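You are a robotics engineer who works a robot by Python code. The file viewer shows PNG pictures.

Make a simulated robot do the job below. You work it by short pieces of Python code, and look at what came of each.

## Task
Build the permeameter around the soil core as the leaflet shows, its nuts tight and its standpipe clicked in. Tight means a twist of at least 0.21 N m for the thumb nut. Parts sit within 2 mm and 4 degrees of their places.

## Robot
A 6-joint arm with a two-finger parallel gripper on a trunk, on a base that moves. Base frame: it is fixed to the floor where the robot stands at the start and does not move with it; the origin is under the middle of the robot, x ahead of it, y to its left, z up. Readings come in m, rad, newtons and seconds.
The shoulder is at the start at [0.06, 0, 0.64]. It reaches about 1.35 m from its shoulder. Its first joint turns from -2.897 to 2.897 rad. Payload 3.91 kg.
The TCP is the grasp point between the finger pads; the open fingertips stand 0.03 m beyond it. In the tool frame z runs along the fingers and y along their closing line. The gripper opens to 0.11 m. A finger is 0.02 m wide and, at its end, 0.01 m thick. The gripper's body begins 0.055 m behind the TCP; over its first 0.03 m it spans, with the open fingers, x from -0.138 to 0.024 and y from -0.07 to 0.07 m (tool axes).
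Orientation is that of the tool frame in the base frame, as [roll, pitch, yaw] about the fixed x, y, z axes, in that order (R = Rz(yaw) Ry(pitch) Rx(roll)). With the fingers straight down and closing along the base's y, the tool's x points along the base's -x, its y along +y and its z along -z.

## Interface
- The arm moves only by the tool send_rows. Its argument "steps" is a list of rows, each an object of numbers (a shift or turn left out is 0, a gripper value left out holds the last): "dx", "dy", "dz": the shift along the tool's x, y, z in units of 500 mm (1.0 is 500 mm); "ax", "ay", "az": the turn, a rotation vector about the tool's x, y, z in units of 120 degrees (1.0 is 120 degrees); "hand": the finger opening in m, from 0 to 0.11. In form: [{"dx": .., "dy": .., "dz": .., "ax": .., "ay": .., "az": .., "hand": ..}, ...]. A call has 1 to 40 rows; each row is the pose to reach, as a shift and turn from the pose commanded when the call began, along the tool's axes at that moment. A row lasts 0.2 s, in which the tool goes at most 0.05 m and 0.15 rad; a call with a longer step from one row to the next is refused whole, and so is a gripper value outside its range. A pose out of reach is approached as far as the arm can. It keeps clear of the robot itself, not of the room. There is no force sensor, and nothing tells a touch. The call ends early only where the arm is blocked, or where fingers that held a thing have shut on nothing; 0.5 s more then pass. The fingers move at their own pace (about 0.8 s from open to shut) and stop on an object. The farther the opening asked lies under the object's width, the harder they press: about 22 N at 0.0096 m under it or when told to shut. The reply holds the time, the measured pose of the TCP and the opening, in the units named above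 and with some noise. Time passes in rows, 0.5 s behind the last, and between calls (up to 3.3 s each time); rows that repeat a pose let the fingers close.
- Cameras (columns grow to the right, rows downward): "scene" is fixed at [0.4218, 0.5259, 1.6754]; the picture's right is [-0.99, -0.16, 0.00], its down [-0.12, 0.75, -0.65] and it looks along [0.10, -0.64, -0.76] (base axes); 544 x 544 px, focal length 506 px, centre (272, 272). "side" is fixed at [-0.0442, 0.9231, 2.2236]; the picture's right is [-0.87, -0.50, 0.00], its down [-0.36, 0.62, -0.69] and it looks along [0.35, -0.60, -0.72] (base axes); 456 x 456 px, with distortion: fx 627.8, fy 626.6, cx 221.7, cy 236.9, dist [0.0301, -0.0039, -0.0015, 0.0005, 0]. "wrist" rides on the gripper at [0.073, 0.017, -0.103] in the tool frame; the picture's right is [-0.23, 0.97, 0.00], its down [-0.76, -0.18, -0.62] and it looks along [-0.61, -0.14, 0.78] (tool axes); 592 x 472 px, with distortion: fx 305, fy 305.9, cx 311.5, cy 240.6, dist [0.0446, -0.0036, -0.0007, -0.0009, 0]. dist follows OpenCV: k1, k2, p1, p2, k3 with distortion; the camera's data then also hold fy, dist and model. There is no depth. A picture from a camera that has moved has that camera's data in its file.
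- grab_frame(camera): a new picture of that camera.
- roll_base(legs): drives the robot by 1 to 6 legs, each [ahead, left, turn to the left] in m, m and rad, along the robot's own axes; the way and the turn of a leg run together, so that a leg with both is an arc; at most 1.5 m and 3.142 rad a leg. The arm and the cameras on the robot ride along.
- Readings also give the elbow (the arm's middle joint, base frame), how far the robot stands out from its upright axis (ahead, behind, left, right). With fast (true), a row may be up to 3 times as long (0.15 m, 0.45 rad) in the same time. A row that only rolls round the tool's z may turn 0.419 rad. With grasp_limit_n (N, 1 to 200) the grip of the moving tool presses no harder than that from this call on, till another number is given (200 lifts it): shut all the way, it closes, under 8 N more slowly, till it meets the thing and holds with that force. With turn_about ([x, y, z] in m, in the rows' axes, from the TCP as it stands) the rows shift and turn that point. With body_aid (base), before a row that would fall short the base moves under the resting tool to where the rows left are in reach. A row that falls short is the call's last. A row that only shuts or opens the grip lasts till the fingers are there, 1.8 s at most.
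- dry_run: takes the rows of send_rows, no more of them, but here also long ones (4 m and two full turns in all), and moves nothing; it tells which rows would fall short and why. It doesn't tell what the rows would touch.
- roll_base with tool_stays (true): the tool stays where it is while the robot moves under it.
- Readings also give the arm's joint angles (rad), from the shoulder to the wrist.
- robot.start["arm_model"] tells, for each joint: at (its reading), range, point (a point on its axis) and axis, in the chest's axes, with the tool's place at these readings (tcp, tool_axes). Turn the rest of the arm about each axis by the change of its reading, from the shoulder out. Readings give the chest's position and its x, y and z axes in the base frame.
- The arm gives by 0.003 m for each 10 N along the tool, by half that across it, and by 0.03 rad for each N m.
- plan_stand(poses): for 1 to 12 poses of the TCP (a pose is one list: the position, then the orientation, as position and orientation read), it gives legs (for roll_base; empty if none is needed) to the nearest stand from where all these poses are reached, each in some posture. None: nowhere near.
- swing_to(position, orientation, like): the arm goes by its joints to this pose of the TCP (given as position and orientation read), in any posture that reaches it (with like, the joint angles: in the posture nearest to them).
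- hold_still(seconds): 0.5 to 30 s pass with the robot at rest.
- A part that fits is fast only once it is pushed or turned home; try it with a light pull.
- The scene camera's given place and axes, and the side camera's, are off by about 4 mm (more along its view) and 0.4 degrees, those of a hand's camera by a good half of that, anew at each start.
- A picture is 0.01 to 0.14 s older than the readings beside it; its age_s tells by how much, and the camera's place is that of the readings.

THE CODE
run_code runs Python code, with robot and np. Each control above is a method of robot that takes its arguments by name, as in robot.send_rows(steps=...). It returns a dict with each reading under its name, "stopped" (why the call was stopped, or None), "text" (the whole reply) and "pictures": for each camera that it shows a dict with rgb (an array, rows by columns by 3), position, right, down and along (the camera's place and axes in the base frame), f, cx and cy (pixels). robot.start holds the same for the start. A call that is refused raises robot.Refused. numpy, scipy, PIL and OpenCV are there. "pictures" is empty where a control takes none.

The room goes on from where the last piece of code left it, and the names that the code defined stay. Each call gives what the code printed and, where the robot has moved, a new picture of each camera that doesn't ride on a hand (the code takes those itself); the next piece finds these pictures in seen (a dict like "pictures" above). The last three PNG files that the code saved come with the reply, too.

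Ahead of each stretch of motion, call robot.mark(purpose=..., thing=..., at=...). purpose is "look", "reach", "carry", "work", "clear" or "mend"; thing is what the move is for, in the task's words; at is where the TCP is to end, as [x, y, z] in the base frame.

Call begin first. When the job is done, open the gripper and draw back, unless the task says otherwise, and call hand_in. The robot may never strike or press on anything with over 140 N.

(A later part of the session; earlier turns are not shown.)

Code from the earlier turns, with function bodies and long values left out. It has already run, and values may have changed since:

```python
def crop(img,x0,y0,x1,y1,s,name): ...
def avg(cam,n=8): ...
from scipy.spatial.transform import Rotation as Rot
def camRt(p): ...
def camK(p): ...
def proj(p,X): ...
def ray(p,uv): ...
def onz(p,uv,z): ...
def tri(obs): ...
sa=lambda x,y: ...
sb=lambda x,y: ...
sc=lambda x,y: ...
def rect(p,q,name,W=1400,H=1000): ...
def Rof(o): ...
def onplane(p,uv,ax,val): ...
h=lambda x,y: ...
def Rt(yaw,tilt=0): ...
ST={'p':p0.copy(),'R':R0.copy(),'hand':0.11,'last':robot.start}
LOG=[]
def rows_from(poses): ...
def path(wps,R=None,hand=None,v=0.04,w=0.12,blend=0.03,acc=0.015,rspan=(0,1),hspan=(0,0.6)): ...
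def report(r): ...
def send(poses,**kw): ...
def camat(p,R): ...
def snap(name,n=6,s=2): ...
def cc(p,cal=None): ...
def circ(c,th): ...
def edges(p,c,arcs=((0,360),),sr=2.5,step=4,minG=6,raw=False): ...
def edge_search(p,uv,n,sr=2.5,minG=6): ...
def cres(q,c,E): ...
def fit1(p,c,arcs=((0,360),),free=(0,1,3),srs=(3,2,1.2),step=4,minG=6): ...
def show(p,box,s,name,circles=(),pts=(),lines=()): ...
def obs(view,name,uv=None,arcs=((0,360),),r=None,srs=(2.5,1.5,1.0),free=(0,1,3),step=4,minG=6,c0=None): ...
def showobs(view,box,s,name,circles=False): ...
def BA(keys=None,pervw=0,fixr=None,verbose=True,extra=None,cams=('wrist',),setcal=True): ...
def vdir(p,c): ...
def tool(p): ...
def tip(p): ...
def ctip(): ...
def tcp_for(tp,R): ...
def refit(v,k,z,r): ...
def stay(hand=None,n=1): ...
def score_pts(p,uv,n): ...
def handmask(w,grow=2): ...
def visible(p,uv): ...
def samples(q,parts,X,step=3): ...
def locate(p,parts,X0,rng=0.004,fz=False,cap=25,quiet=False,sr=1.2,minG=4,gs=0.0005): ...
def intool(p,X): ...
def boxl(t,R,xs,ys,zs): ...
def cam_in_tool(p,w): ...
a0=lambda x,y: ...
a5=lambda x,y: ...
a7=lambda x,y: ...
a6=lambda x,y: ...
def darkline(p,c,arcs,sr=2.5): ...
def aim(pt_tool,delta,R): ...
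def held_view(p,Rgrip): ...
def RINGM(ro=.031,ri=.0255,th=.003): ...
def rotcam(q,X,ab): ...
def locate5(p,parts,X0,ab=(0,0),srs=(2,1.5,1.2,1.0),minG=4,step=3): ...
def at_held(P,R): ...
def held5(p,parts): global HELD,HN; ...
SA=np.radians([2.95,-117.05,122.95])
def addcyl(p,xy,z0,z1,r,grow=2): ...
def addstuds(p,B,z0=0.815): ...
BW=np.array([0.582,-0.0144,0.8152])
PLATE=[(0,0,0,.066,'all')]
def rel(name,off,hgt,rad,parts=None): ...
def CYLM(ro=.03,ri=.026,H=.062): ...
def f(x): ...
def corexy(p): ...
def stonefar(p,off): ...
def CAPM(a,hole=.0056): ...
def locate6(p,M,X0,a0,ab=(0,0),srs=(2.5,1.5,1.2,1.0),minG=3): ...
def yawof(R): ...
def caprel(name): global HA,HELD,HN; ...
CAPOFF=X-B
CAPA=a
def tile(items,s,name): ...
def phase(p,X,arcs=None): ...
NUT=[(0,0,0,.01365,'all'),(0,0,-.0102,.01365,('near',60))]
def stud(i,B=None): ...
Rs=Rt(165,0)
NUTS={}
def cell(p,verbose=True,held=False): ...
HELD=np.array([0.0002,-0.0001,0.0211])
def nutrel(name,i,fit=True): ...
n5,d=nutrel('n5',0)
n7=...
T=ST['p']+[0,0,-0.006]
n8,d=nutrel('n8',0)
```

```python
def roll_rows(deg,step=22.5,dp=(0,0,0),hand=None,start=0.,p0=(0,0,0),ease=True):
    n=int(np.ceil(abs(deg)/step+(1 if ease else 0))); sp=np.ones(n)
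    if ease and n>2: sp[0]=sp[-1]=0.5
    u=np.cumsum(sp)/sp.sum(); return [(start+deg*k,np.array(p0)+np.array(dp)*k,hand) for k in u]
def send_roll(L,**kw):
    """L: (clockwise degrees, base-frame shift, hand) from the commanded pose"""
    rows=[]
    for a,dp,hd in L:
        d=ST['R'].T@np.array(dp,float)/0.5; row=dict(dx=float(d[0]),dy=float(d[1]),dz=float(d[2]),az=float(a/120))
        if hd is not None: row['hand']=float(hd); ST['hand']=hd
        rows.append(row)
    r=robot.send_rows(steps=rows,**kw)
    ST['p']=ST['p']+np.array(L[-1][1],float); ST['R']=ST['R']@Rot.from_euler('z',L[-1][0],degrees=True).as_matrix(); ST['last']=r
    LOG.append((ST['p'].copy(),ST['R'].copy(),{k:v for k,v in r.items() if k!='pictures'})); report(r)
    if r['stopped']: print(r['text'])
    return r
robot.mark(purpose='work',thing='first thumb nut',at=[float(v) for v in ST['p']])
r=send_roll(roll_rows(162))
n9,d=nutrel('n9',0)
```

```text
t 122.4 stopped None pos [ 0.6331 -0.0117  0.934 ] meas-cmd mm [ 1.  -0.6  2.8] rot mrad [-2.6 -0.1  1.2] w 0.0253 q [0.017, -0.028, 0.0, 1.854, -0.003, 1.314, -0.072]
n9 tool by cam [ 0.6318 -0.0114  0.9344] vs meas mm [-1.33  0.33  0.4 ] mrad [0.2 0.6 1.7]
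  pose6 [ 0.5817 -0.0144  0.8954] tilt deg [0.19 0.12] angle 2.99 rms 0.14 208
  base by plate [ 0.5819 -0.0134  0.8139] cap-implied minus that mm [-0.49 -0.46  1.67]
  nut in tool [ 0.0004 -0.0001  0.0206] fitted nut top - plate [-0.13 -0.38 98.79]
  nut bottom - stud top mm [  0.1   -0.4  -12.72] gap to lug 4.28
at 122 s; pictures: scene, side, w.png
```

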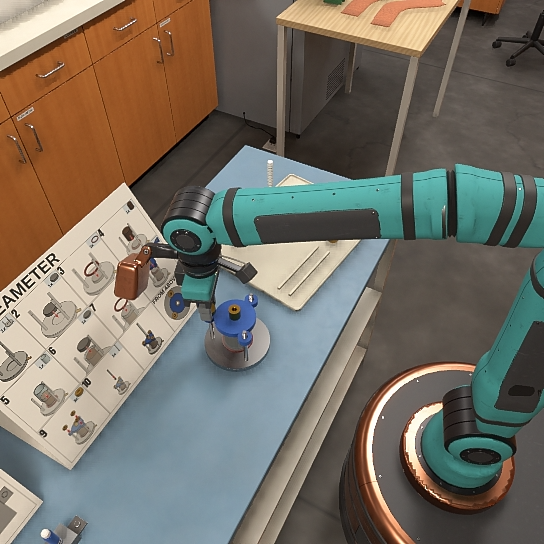

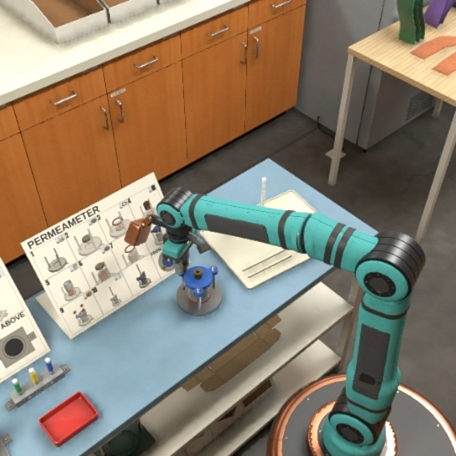

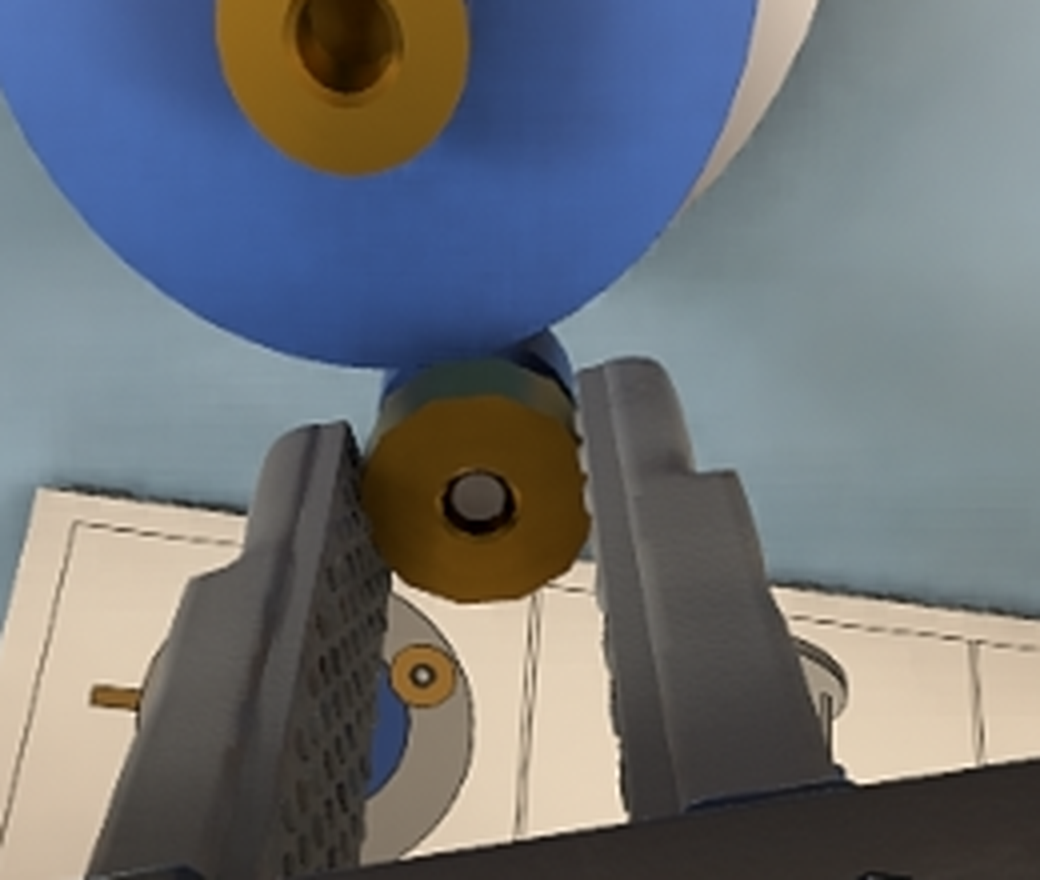

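```python
def studrise(p,Xn,dz0=0):
    """height of the stud's tip over the nut's top, from their parallax"""
    p2=dict(p); p2['mask']=handmask(p['w']); p2['dbg']=[]; Xn=locate(p2,NUT[:1],Xn,rng=0.0004,gs=0.0002,quiet=True)
    q=cc(p); best=max((np.minimum(score_pts(p,*samples(q,[(0,0,0,.003,'all')],Xn+[0,0,z])[:2]),40).mean(),z) for z in np.arange(dz0-.002,dz0+.002,.0001))
    Xs=locate(p2,[(0,0,0,.003,'all')],Xn+[0,0,best[1]],rng=0,quiet=True,sr=1.0)
    v=Xs-q['position']; s=(Xn-q['position'])[:2]@v[:2]/(v[:2]@v[:2]); P=q['position']+s*v
    ph=phase(p2,Xn); print('  stud over nut top mm',round((P[2]-Xn[2])*1000,2),'side',np.round((P-Xn)[:2]*1000,2),'nut flat dir',round(ph[0],1),'in hand',round((ph[0]-yawof(tool(p)[1])+15)%30-15,1),'amp',round(ph[1],2)); return P[2]-Xn[2]
for p in(n8,n9): t,R=tool(p); studrise(p,t+R@HELD,-0.001)
r=send_roll(roll_rows(171))
na,d=nutrel('na',0); t,R=tool(na); studrise(na,t+R@HELD,-0.0005)
```

```text
stud over nut top mm -2.49 side [0.02 0.04] nut flat dir 6.7 in hand -8.3 amp 0.18
  stud over nut top mm -1.87 side [0.01 0.03] nut flat dir 25.9 in hand -7.3 amp 0.18
t 124.6 stopped None pos [ 0.6326 -0.011   0.9339] meas-cmd mm [0.5 0.1 2.7] rot mrad [-6.5  3.7  1.6] w 0.0253 q [0.016, -0.028, 0.0, 1.854, -0.009, 1.316, 2.916]
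na tool by cam [ 0.6315 -0.0117  0.9332] vs meas mm [-1.13 -0.67 -0.68] mrad [-1.2 -3.4  2.3]
  pose6 [ 0.5841 -0.0159  0.897 ] tilt deg [-2.2  -0.43] angle 4.09 rms 0.16 59
  base by plate [ 0.5822 -0.0144  0.8156] cap-implied minus that mm [-0.15  0.05  0.05]
  nut in tool [ 0.0002 -0.      0.0209] fitted nut top - plate [-0.38  0.01 96.7 ]
  nut bottom - stud top mm [ -0.38  -0.04 -14.5 ] gap to lug 2.5
  stud over nut top mm -1.38 side [-0.   -0.02] nut flat dir 5.3 in hand -6.9 amp 0.18
at 125 s; pictures: scene, side, w.png
```

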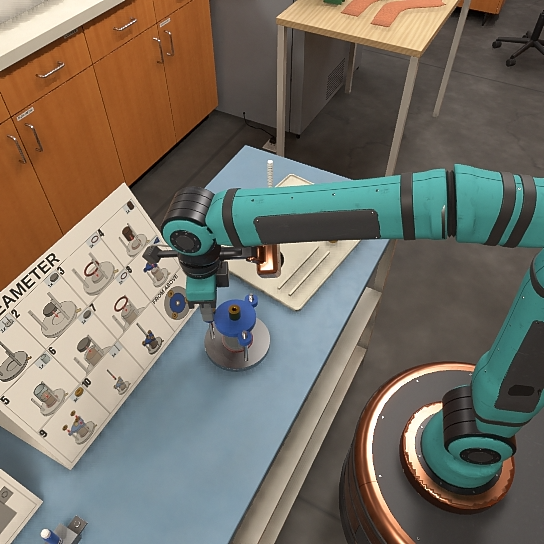

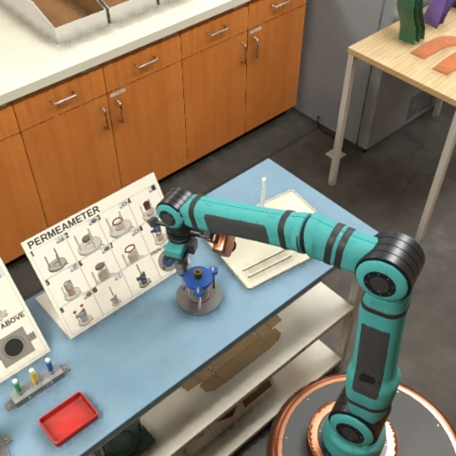

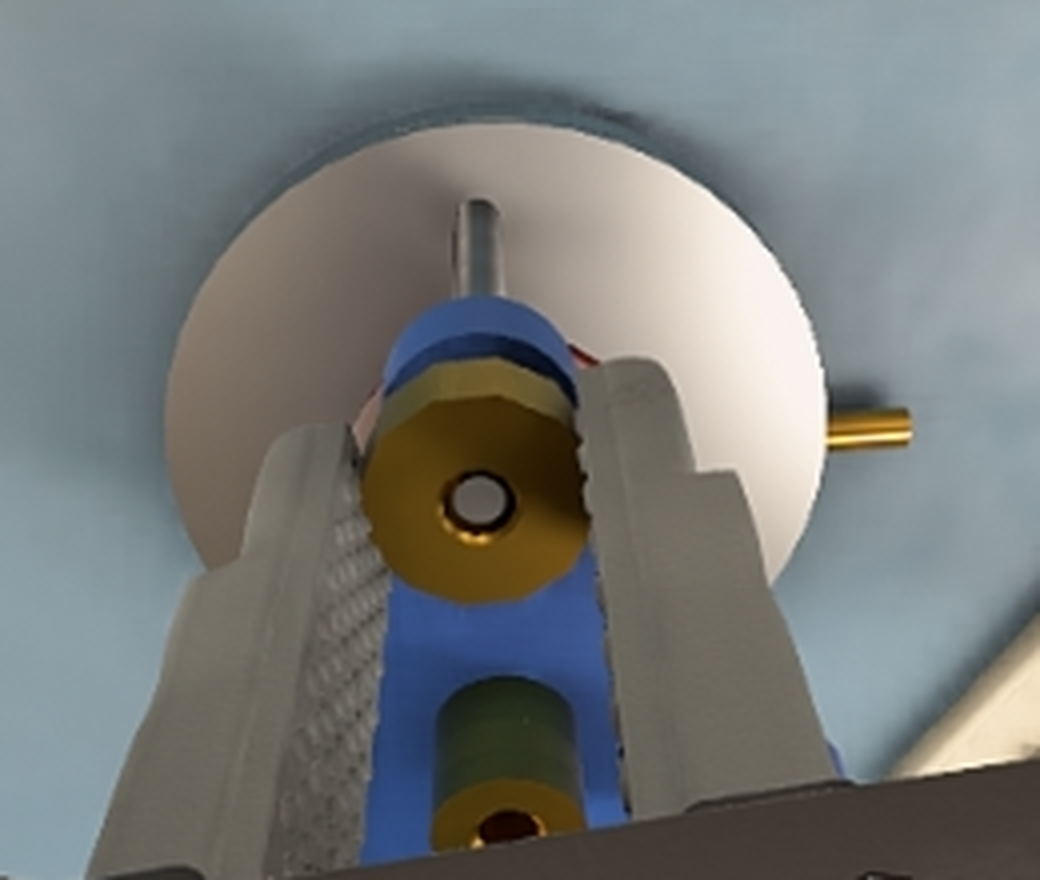

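```python
Z3=np.zeros(3)
def stroke(back,fwd,grip,dp=Z3,opn=0.035,**kw):
    dp=np.array(dp,float)
    L=[(0,Z3,opn)]
    if np.any(dp): L+=[(-5,dp,None)]+roll_rows(-back+5,step=23.5,start=-5,p0=dp,ease=False)
    else: L+=roll_rows(-back,step=23.5)
    L+=[(-back,dp,grip)]+roll_rows(fwd,step=23.5,start=-back,p0=dp)
    return send_roll(L,**kw)
def nutlook(name,i,rise):
    p=snap(name); NUTS[i]=0.096-rise; B=cell(p,False); X=locate(p,NUT,stud(i,B)+[0,0,NUTS[i]-.097],rng=0.001,quiet=True); print('  nut in tool',intool(p,X),'tip over lug',round((tip(p)[2]-B[2]-.08)*1000,1))
    s=studrise(p,X,rise); NUTS[i]=0.096-s; crop(p['rgb'],190,70,450,290,4,'w.png'); p['Xn']=X; return p,s
r=stroke(333,333,0.021)
nb,s=nutlook('nb',0,-0.0002)
```

```text
t 132.7 stopped None pos [ 0.6314 -0.0113  0.9307] meas-cmd mm [-0.7 -0.2 -0.5] rot mrad [-7.3  2.6 -9.4] w 0.0255 q [0.017, -0.028, 0.0, 1.857, -0.007, 1.314, 2.925]
nb tool by cam [ 0.6318 -0.012   0.9313] vs meas mm [ 0.44 -0.7   0.62] mrad [ 1.5 -0.8  1.7]
  pose6 [ 0.5838 -0.0147  0.8928] tilt deg [ 0.1  -5.83] angle 2.85 rms 0.18 49
  base by plate [ 0.5853 -0.0143  0.8202] cap-implied minus that mm [ 0.57  0.09 -1.1 ]
  nut in tool [0.0027 0.0003 0.0157] tip over lug 1.9
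  stud over nut top mm -0.99 side [0.   0.02] nut flat dir 20.0 in hand 8.4 amp 0.18
at 133 s; pictures: scene, side, w.png
```

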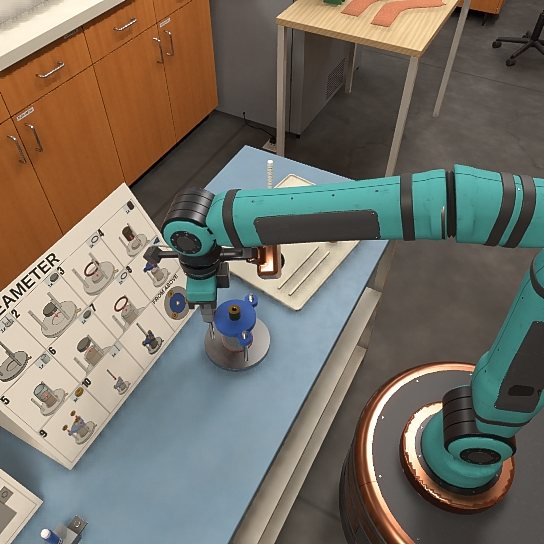

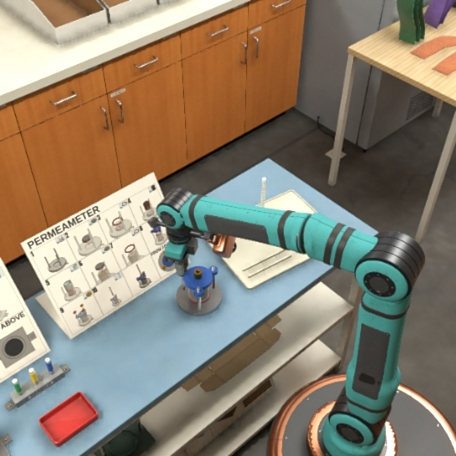

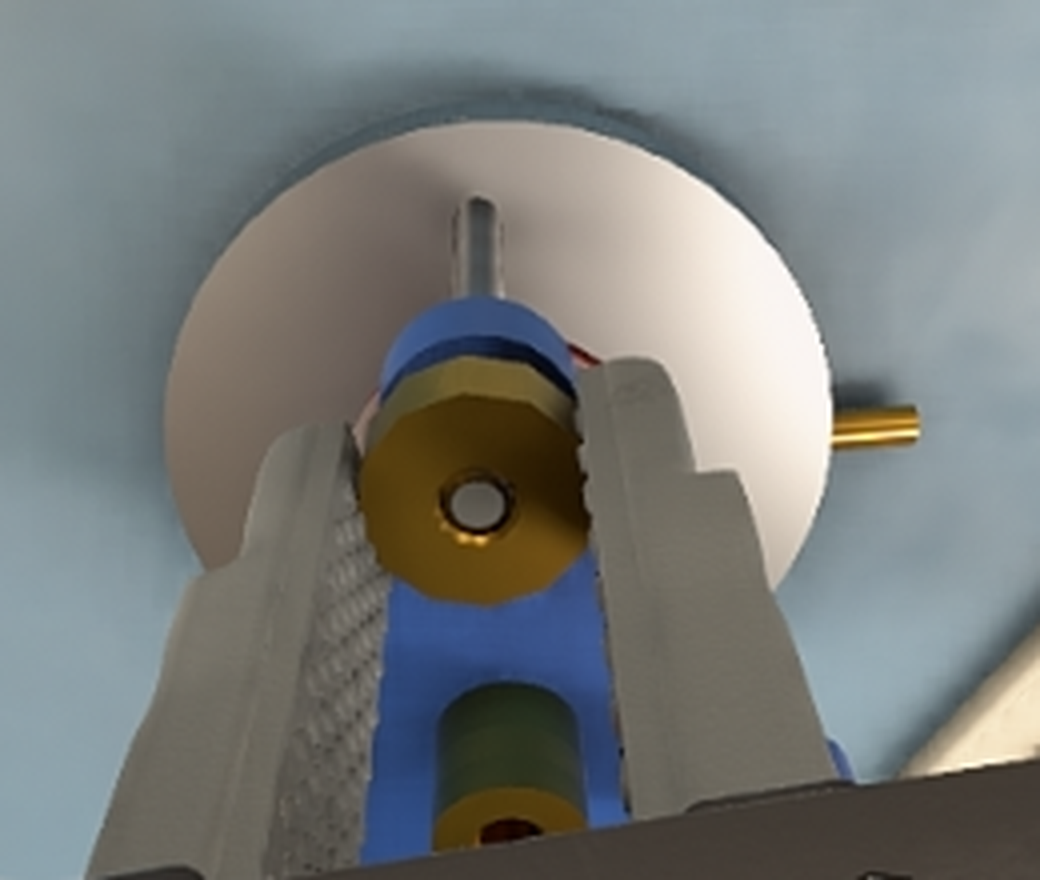

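```python
def cell(p,verbose=False,held=False,cap6=False):
    def masks(B):
        p['mask']=handmask(p['w']); addstuds(p,B,B[2]+.08)
        for i,z in NUTS.items(): addcyl(p,stud(i,B),B[2]+z-.014,B[2]+z,.0145)
        if held: t,R=tool(p); X=t+R@HELD; addcyl(p,X,X[2]-.014,X[2],.0145)
    def pmasks(B):
        masks(B); Xc=B+CAPOFF; addstuds(p,B); addcyl(p,Xc,Xc[2]-.012,Xc[2],.04); addcyl(p,Xc,Xc[2]-.08,Xc[2],.031); addcyl(p,Xc,Xc[2],Xc[2]+.022,.011)
        for b in SA: addcyl(p,Xc[:2]+[.05*np.cos(b),.05*np.sin(b)],Xc[2]-.012,Xc[2],.013)
    p['dbg']=[]; pmasks(BW); npl=visible(p,samples(cc(p),PLATE,BW)[0]).sum()
    if npl>=40:
        B=locate(p,PLATE,BW,rng=0.003,fz=True,quiet=not verbose); B=locate(p,PLATE,B,rng=0,fz=True,quiet=True); masks(B)
        if cap6: p['cap6']=locate6(p,CAPM,B+CAPOFF,CAPA); print('  cap off',np.round((p['cap6'][0]-B)*1000,2))
    else:
        masks(BW); Xc=locate(p,CAPM(CAPA),BW+CAPOFF,rng=0.003,fz=True,quiet=not verbose); B=Xc-CAPOFF
        if cap6: p['cap6']=locate6(p,CAPM,Xc,CAPA)
    print('  base',B,'by','plate' if npl>=40 else 'cap'); p['B']=B; p['mask']=handmask(p['w']); return B
def nutmeas(p,i,rise,cap6=False):
    NUTS[i]=0.096-rise; B=cell(p,cap6=cap6); X=locate(p,NUT,stud(i,B)+[0,0,NUTS[i]-.097],rng=0.001,quiet=True); print('  nut in tool',intool(p,X),'off stud',np.round((X-stud(i,B))[:2]*1000,2),'tip over lug',round((tip(p)[2]-B[2]-.08)*1000,1))
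    s=studrise(p,X,rise); NUTS[i]=0.096-s; p['Xn']=X; return s
def nutlook(name,i,rise,cap6=False):
    p=snap(name); s=nutmeas(p,i,rise,cap6); crop(p['rgb'],190,70,450,290,4,'w.png'); return p,s
nutmeas(n8,0,-.0025); nutmeas(na,0,-.0014); nutmeas(nb,0,-.0002)
tile([(p,310,191) for p in(n5,n7,n8,n9,na,nb)],6,'a.png')
```

```text
base [ 0.583  -0.0146  0.816 ] by plate
  nut in tool [ 0.0002 -0.      0.0211] off stud [-0.22 -0.01] tip over lug 9.6
  stud over nut top mm -2.49 side [0.02 0.04] nut flat dir 6.7 in hand -8.3 amp 0.18
  base [ 0.5822 -0.0144  0.8156] by plate
  nut in tool [0.0005 0.     0.0202] off stud [-0.14  0.05] tip over lug 7.6
  stud over nut top mm -1.39 side [-0.   -0.02] nut flat dir 5.2 in hand -7.0 amp 0.18
  base [ 0.5832 -0.0143  0.8157] by plate
  nut in tool [ 0.0011 -0.      0.0194] off stud [-0.31 -0.12] tip over lug 5.6
  stud over nut top mm -0.22 side [0.   0.02] nut flat dir 19.5 in hand 7.9 amp 0.18
at 133 s; pictures: a.png
```

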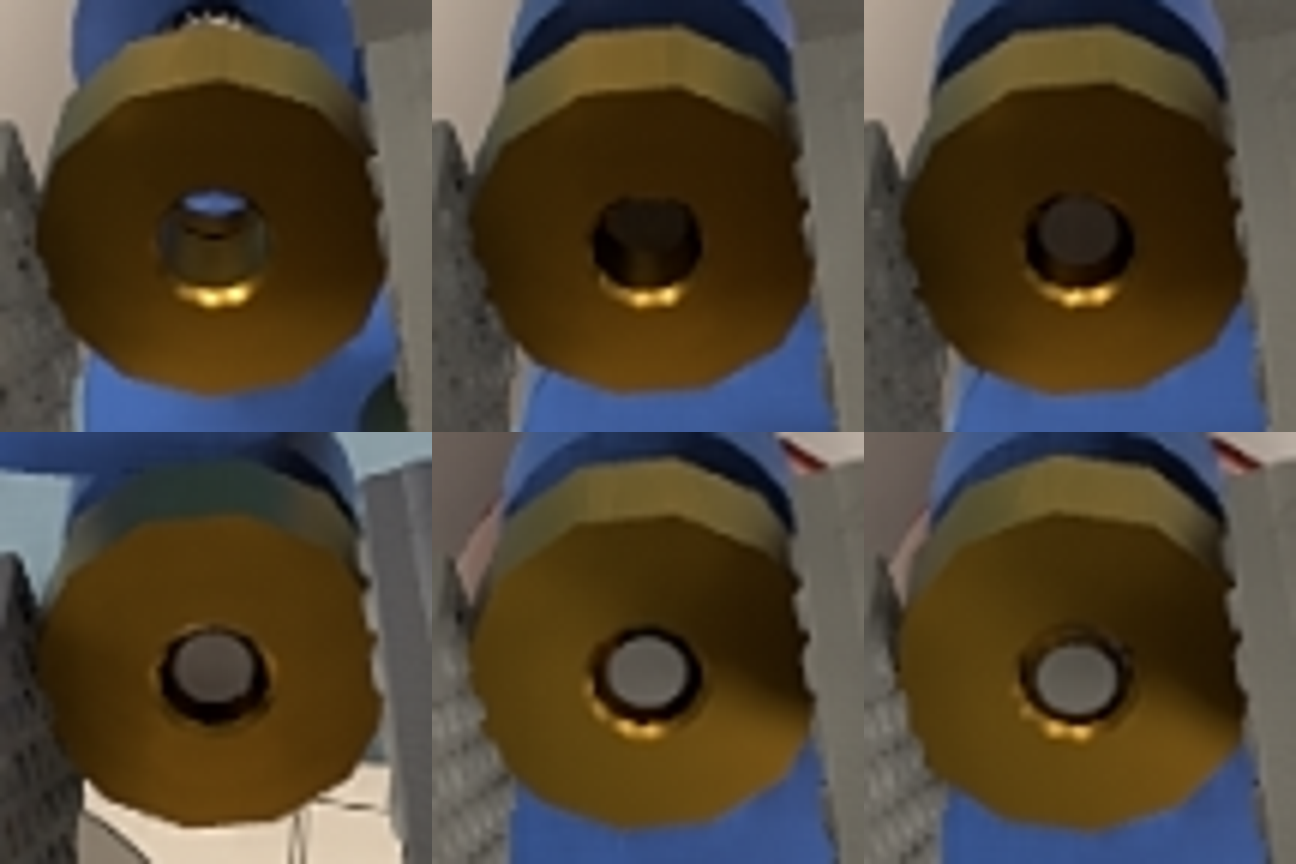

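```python
r=stroke(333,333,0.021)
nc,s=nutlook('nc',0,0.0009)
```

```text
t 140.8 stopped None pos [ 0.6329 -0.0111  0.9314] meas-cmd mm [ 0.8 -0.   0.2] rot mrad [-6.9  0.6 -7.4] w 0.0254 q [0.017, -0.028, 0.0, 1.857, -0.005, 1.312, 2.923]
nc tool by cam [ 0.633  -0.0124  0.9325] vs meas mm [ 0.14 -1.26  1.15] mrad [2.4 0.1 1. ]
  base [ 0.5833 -0.0149  0.8168] by plate
  nut in tool [ 0.     -0.0001  0.0206] off stud [-0.19  0.  ] tip over lug 5.7
  stud over nut top mm 0.82 side [0.   0.01] nut flat dir 4.7 in hand -6.9 amp 0.18
at 141 s; pictures: scene, side, w.png
```

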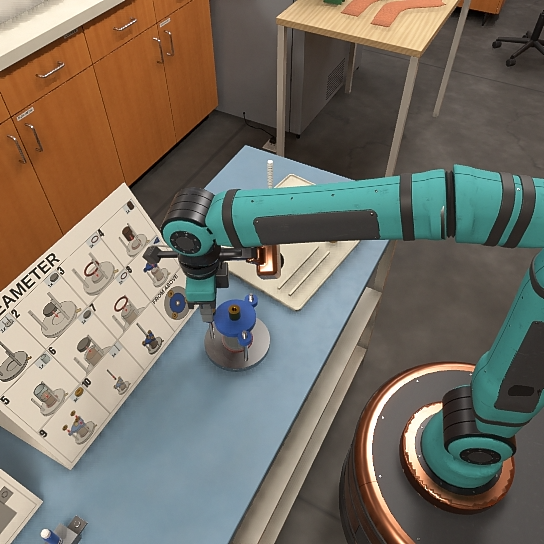

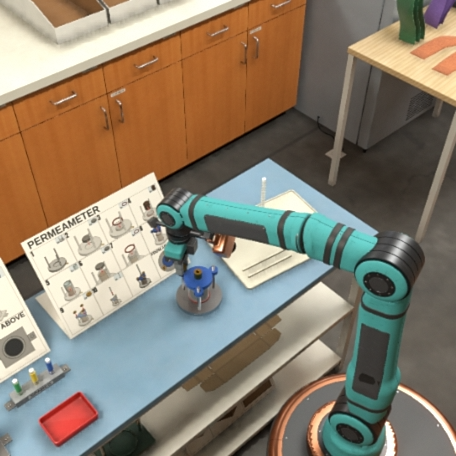

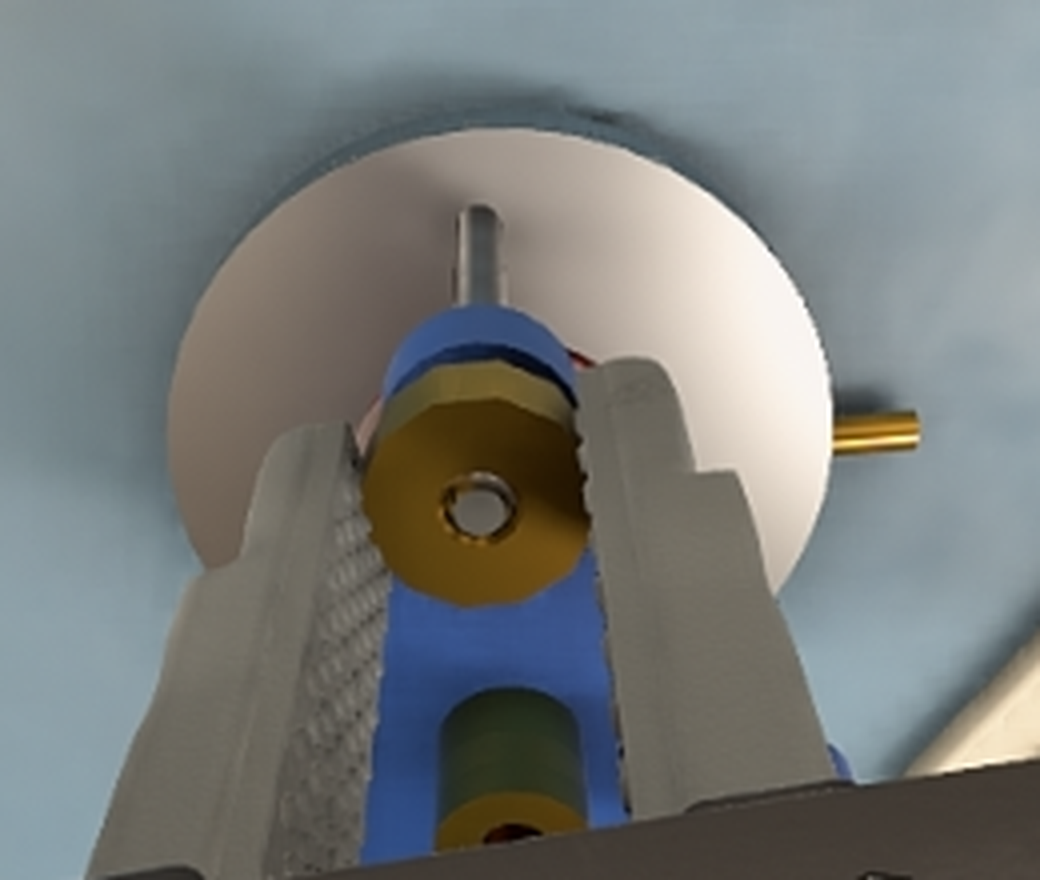

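```python
r=stroke(315,135,0.021)
nd,s=nutlook('nd',0,0.0013,cap6=True)
```

```text
t 147.0 stopped None pos [ 0.6334 -0.0109  0.9313] meas-cmd mm [1.3 0.2 0.1] rot mrad [-2.3 -1.5 -6.8] w 0.0254 q [0.017, -0.03, 0.0, 1.859, -0.002, 1.307, -0.22]
nd tool by cam [ 0.6323 -0.01    0.9317] vs meas mm [-1.06  0.91  0.42] mrad [ 1.4 -0.   0.5]
  pose6 [ 0.5817 -0.0134  0.8957] tilt deg [0.1 0.1] angle 3.24 rms 0.15 212
  base [ 0.5814 -0.0129  0.8159] by cap
  nut in tool [ 0.0009 -0.0002  0.0211] off stud [ 0.22 -0.09] tip over lug 5.8
  stud over nut top mm 1.21 side [0.   0.06] nut flat dir 19.4 in hand 7.8 amp 0.19
at 147 s; pictures: scene, side, w.png
```

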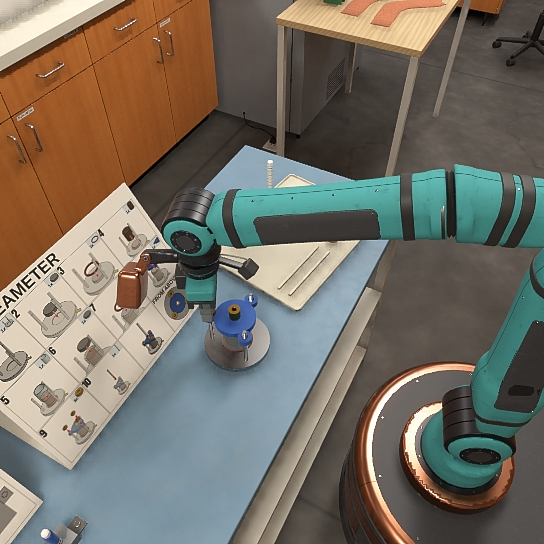

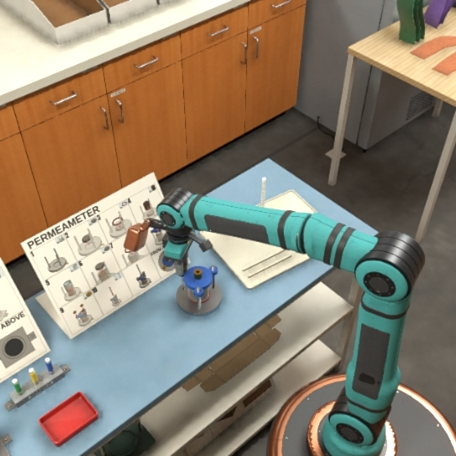

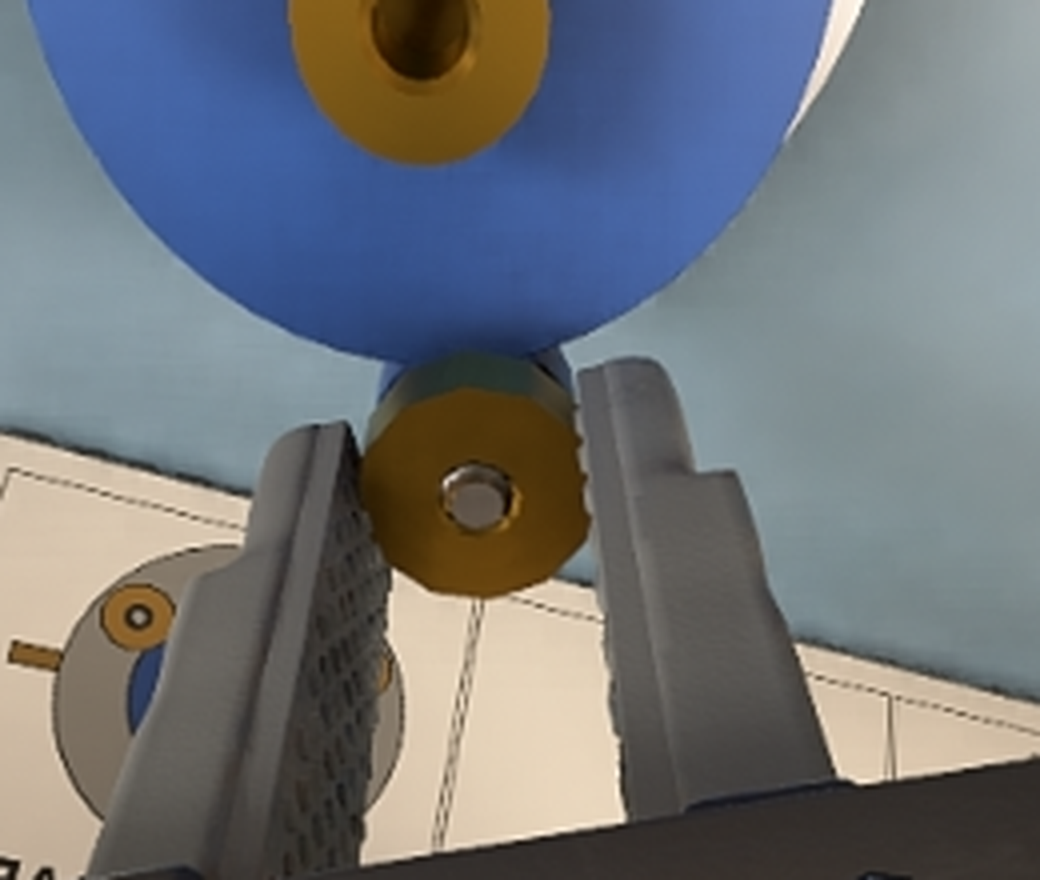

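```python
r=send_roll(roll_rows(90))
ne,s=nutlook('ne',0,0.0015,cap6=True)
```

```text
t 148.4 stopped None pos [ 0.6342 -0.012   0.9319] meas-cmd mm [ 2.1 -0.9  0.7] rot mrad [-2.1  0.2 -4.2] w 0.0254 q [0.017, -0.028, 0.0, 1.857, -0.003, 1.311, 1.349]
ne tool by cam [ 0.6336 -0.0118  0.9309] vs meas mm [-0.59  0.24 -1.  ] mrad [-0.6  0.8  1.9]
  pose6 [ 0.5838 -0.014   0.8954] tilt deg [ 0.05 -0.29] angle 3.2 rms 0.29 287
  cap off [ 0.37 -0.46 80.15]
  base [ 0.5834 -0.0136  0.8153] by plate
  nut in tool [ 0.0009 -0.0001  0.0211] off stud [-0.03  0.  ] tip over lug 5.6
  stud over nut top mm 1.5 side [ 0.02 -0.  ] nut flat dir 19.1 in hand 7.3 amp 0.18
at 148 s; pictures: scene, side, w.png
```

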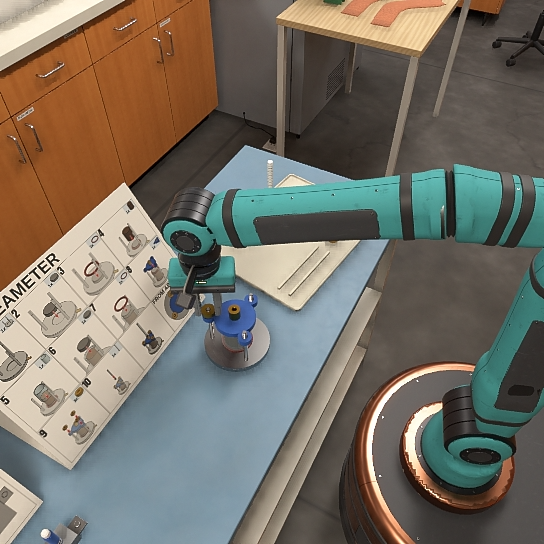

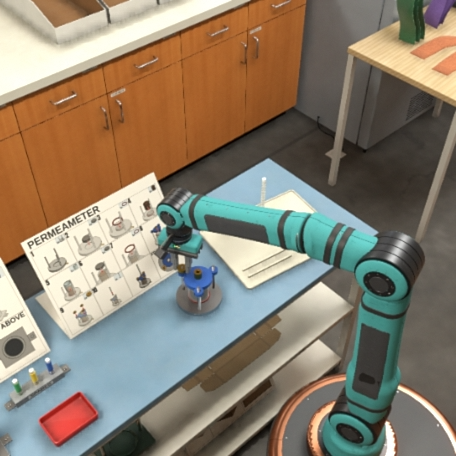

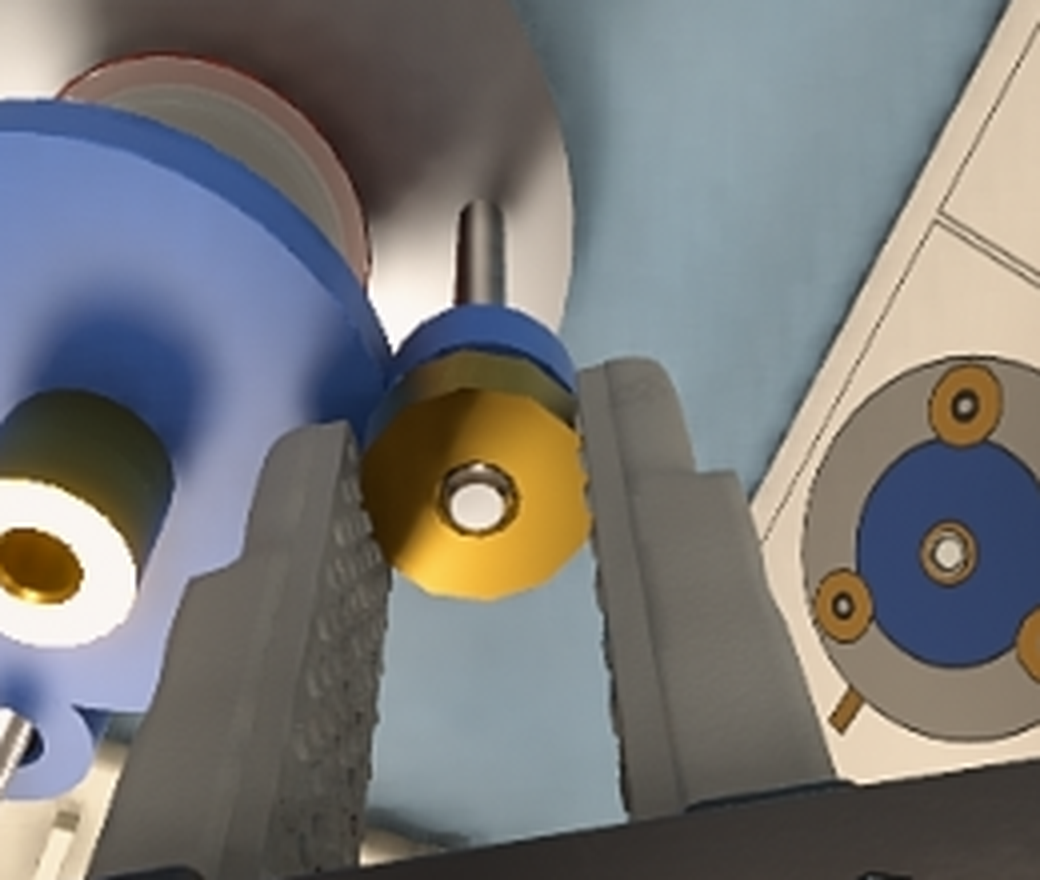

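```python
r=send_roll(roll_rows(90))
nf,s=nutlook('nf',0,0.0018)
```

```text
t 149.8 stopped None pos [ 0.632  -0.0115  0.9305] meas-cmd mm [-0.1 -0.4 -0.7] rot mrad [-3.3 -1.7 -5.4] w 0.0254 q [0.017, -0.03, 0.0, 1.859, -0.003, 1.309, 2.923]
nf tool by cam [ 0.6324 -0.0121  0.9307] vs meas mm [ 0.42 -0.61  0.24] mrad [-0.3 -0.3  0.7]
  base [ 0.5835 -0.0148  0.8156] by plate
  nut in tool [ 0.0009 -0.      0.021 ] off stud [-0.13  0.26] tip over lug 5.2
  stud over nut top mm 1.87 side [-0.   -0.03] nut flat dir 19.3 in hand 7.6 amp 0.19
at 150 s; pictures: scene, side, w.png
```

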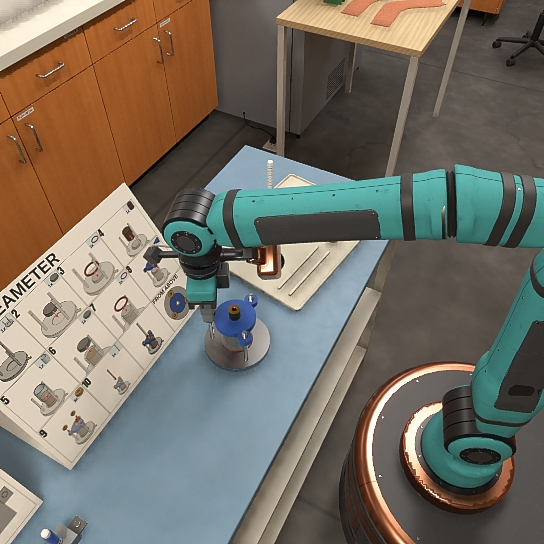

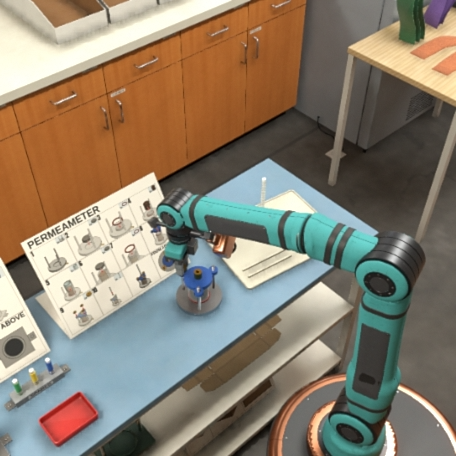

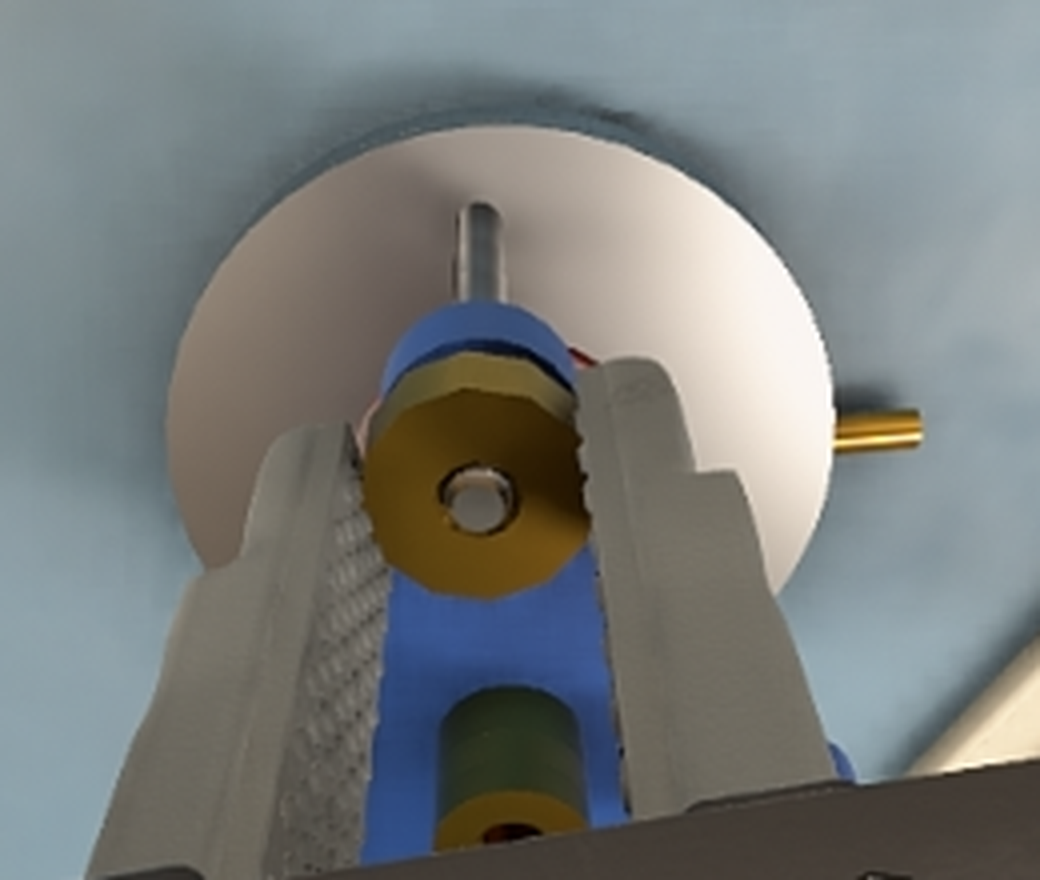

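```python
def inhand(p): 
    p2=dict(p); p2['mask']=handmask(p['w']); return (phase(p2,p['Xn'])[0]-yawof(tool(p)[1])+15)%30-15
def rotz(r): return Rot.from_matrix(Rof(r['orientation'])@ST['R'].T).as_rotvec()[2]*1000
r=stroke(270,60,0.021)
ng,s=nutlook('ng',0,0.0021,cap6=True)
k=0
while k<3 and r['width']<0.0258 and abs(inhand(ng)-7.6)<1.5 and abs(ng['cap6'][2]-3)<0.7 and np.hypot(*ng['cap6'][1][:2])<0.012:
    k+=1; r=send_roll(roll_rows(45)); ng,s=nutlook('ng%d'%k,0,s+.00015,cap6=True)
```

```text
t 155.3 stopped None pos [ 0.6328 -0.0103  0.9334] meas-cmd mm [0.7 0.8 2.2] rot mrad [ 2.2 -3.4  0.6] w 0.0254 q [0.019, -0.031, 0.0, 1.857, 0.002, 1.309, -0.754]
ng tool by cam [ 0.6332 -0.0109  0.9332] vs meas mm [ 0.45 -0.61 -0.2 ] mrad [-1.   1.   0.4]
  pose6 [ 0.5831 -0.0145  0.8963] tilt deg [-0.04  0.03] angle 3.28 rms 0.24 237
  base [ 0.5827 -0.0141  0.8167] by cap
  nut in tool [ 0.0009 -0.0001  0.0226] off stud [ 0.06 -0.05] tip over lug 6.5
  stud over nut top mm 2.08 side [ 0.   -0.01] nut flat dir 19.1 in hand 7.1 amp 0.19
t 156.4 stopped None pos [ 0.6329 -0.0107  0.9332] meas-cmd mm [0.8 0.4 2. ] rot mrad [ 1.4 -3.1 -0.2] w 0.0254 q [0.019, -0.03, 0.0, 1.857, 0.002, 1.309, 0.033]
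ng1 tool by cam [ 0.6335 -0.0111  0.9326] vs meas mm [ 0.6  -0.41 -0.64] mrad [-0.1  1.8  2.4]
  pose6 [ 0.583  -0.0143  0.8957] tilt deg [0.11 0.17] angle 3.43 rms 0.17 220
  base [ 0.5828 -0.0138  0.8157] by cap
  nut in tool [ 0.0007 -0.0001  0.0231] off stud [0.11 0.09] tip over lug 6.8
  stud over nut top mm 2.19 side [-0.01 -0.03] nut flat dir 4.2 in hand 7.0 amp 0.19
t 157.4 stopped None pos [ 0.6328 -0.0114  0.9324] meas-cmd mm [ 0.7 -0.3  1.2] rot mrad [-2.6 -3.1 -4.8] w 0.0254 q [0.019, -0.03, 0.0, 1.857, -0.002, 1.309, 0.824]
ng2 tool by cam [ 0.6332 -0.0113  0.9323] vs meas mm [ 0.4   0.11 -0.1 ] mrad [2.3 1.  1.6]
  pose6 [ 0.5832 -0.0136  0.896 ] tilt deg [0.16 0.05] angle 3.24 rms 0.29 260
  base [ 0.5828 -0.0133  0.8161] by cap
  nut in tool [0.001  0.     0.0226] off stud [-0.14  0.18] tip over lug 6.2
  stud over nut top mm 2.35 side [-0. -0.] nut flat dir 19.2 in hand 7.4 amp 0.19
t 158.5 stopped None pos [ 0.6325 -0.0113  0.9323] meas-cmd mm [ 0.4 -0.2  1.1] rot mrad [-7.  -0.2  0.6] w 0.0254 q [0.016, -0.03, 0.0, 1.857, -0.007, 1.311, 1.607]
ng3 tool by cam [ 0.6336 -0.0119  0.9321] vs meas mm [ 1.13 -0.62 -0.18] mrad [ 0.9 -0.6  2.8]
  pose6 [ 0.5844 -0.0143  0.8959] tilt deg [-0.1   0.18] angle 3.29 rms 0.23 221
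  cap off [ 0.64 -0.25 80.36]
  base [ 0.5837 -0.014   0.8156] by plate
  nut in tool [ 0.0007 -0.0001  0.023 ] off stud [-0.07  0.08] tip over lug 6.5
  stud over nut top mm 2.3 side [-0.04  0.01] nut flat dir 4.8 in hand 7.6 amp 0.21
at 158 s; pictures: scene, side, w.png
```

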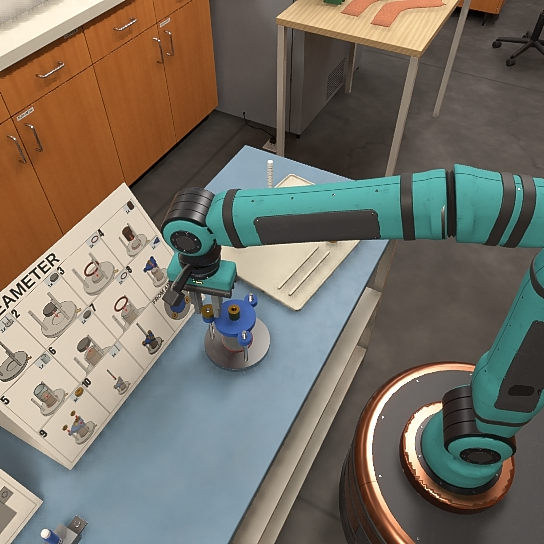

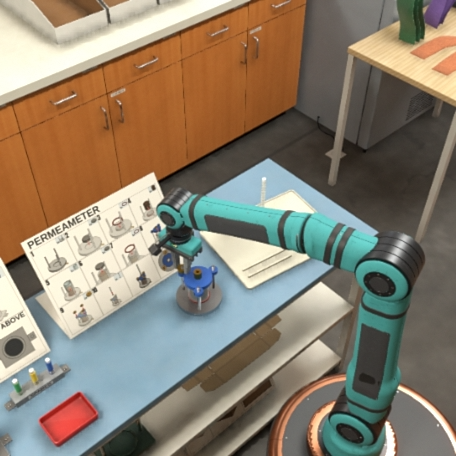

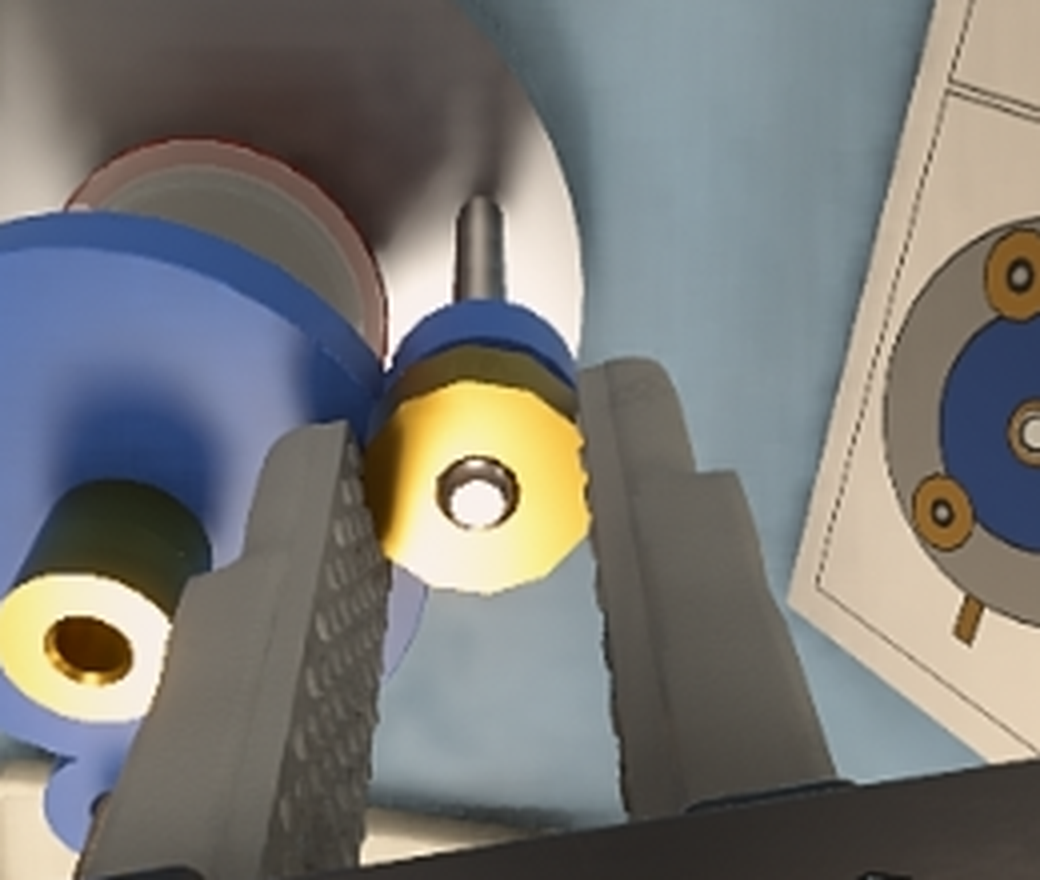

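```python
r=send_roll(roll_rows(75))
nh,s=nutlook('nh',0,0.0027)
```

```text
t 160.1 stopped None pos [ 0.6329 -0.011   0.9335] meas-cmd mm [0.8 0.1 2.3] rot mrad [-3.7  0.2 -6.4] w 0.0254 q [0.019, -0.028, 0.0, 1.857, -0.003, 1.312, 2.922]
nh tool by cam [ 0.6333 -0.011   0.9317] vs meas mm [ 0.42  0.01 -1.8 ] mrad [ 0.8 -0.3 -0.2]
  base [ 0.5841 -0.0136  0.8154] by plate
  nut in tool [ 0.0007 -0.0001  0.023 ] off stud [-0.08  0.18] tip over lug 6.3
  stud over nut top mm 2.77 side [-0. -0.] nut flat dir 19.0 in hand 7.4 amp 0.18
at 160 s; pictures: scene, side, w.png
```

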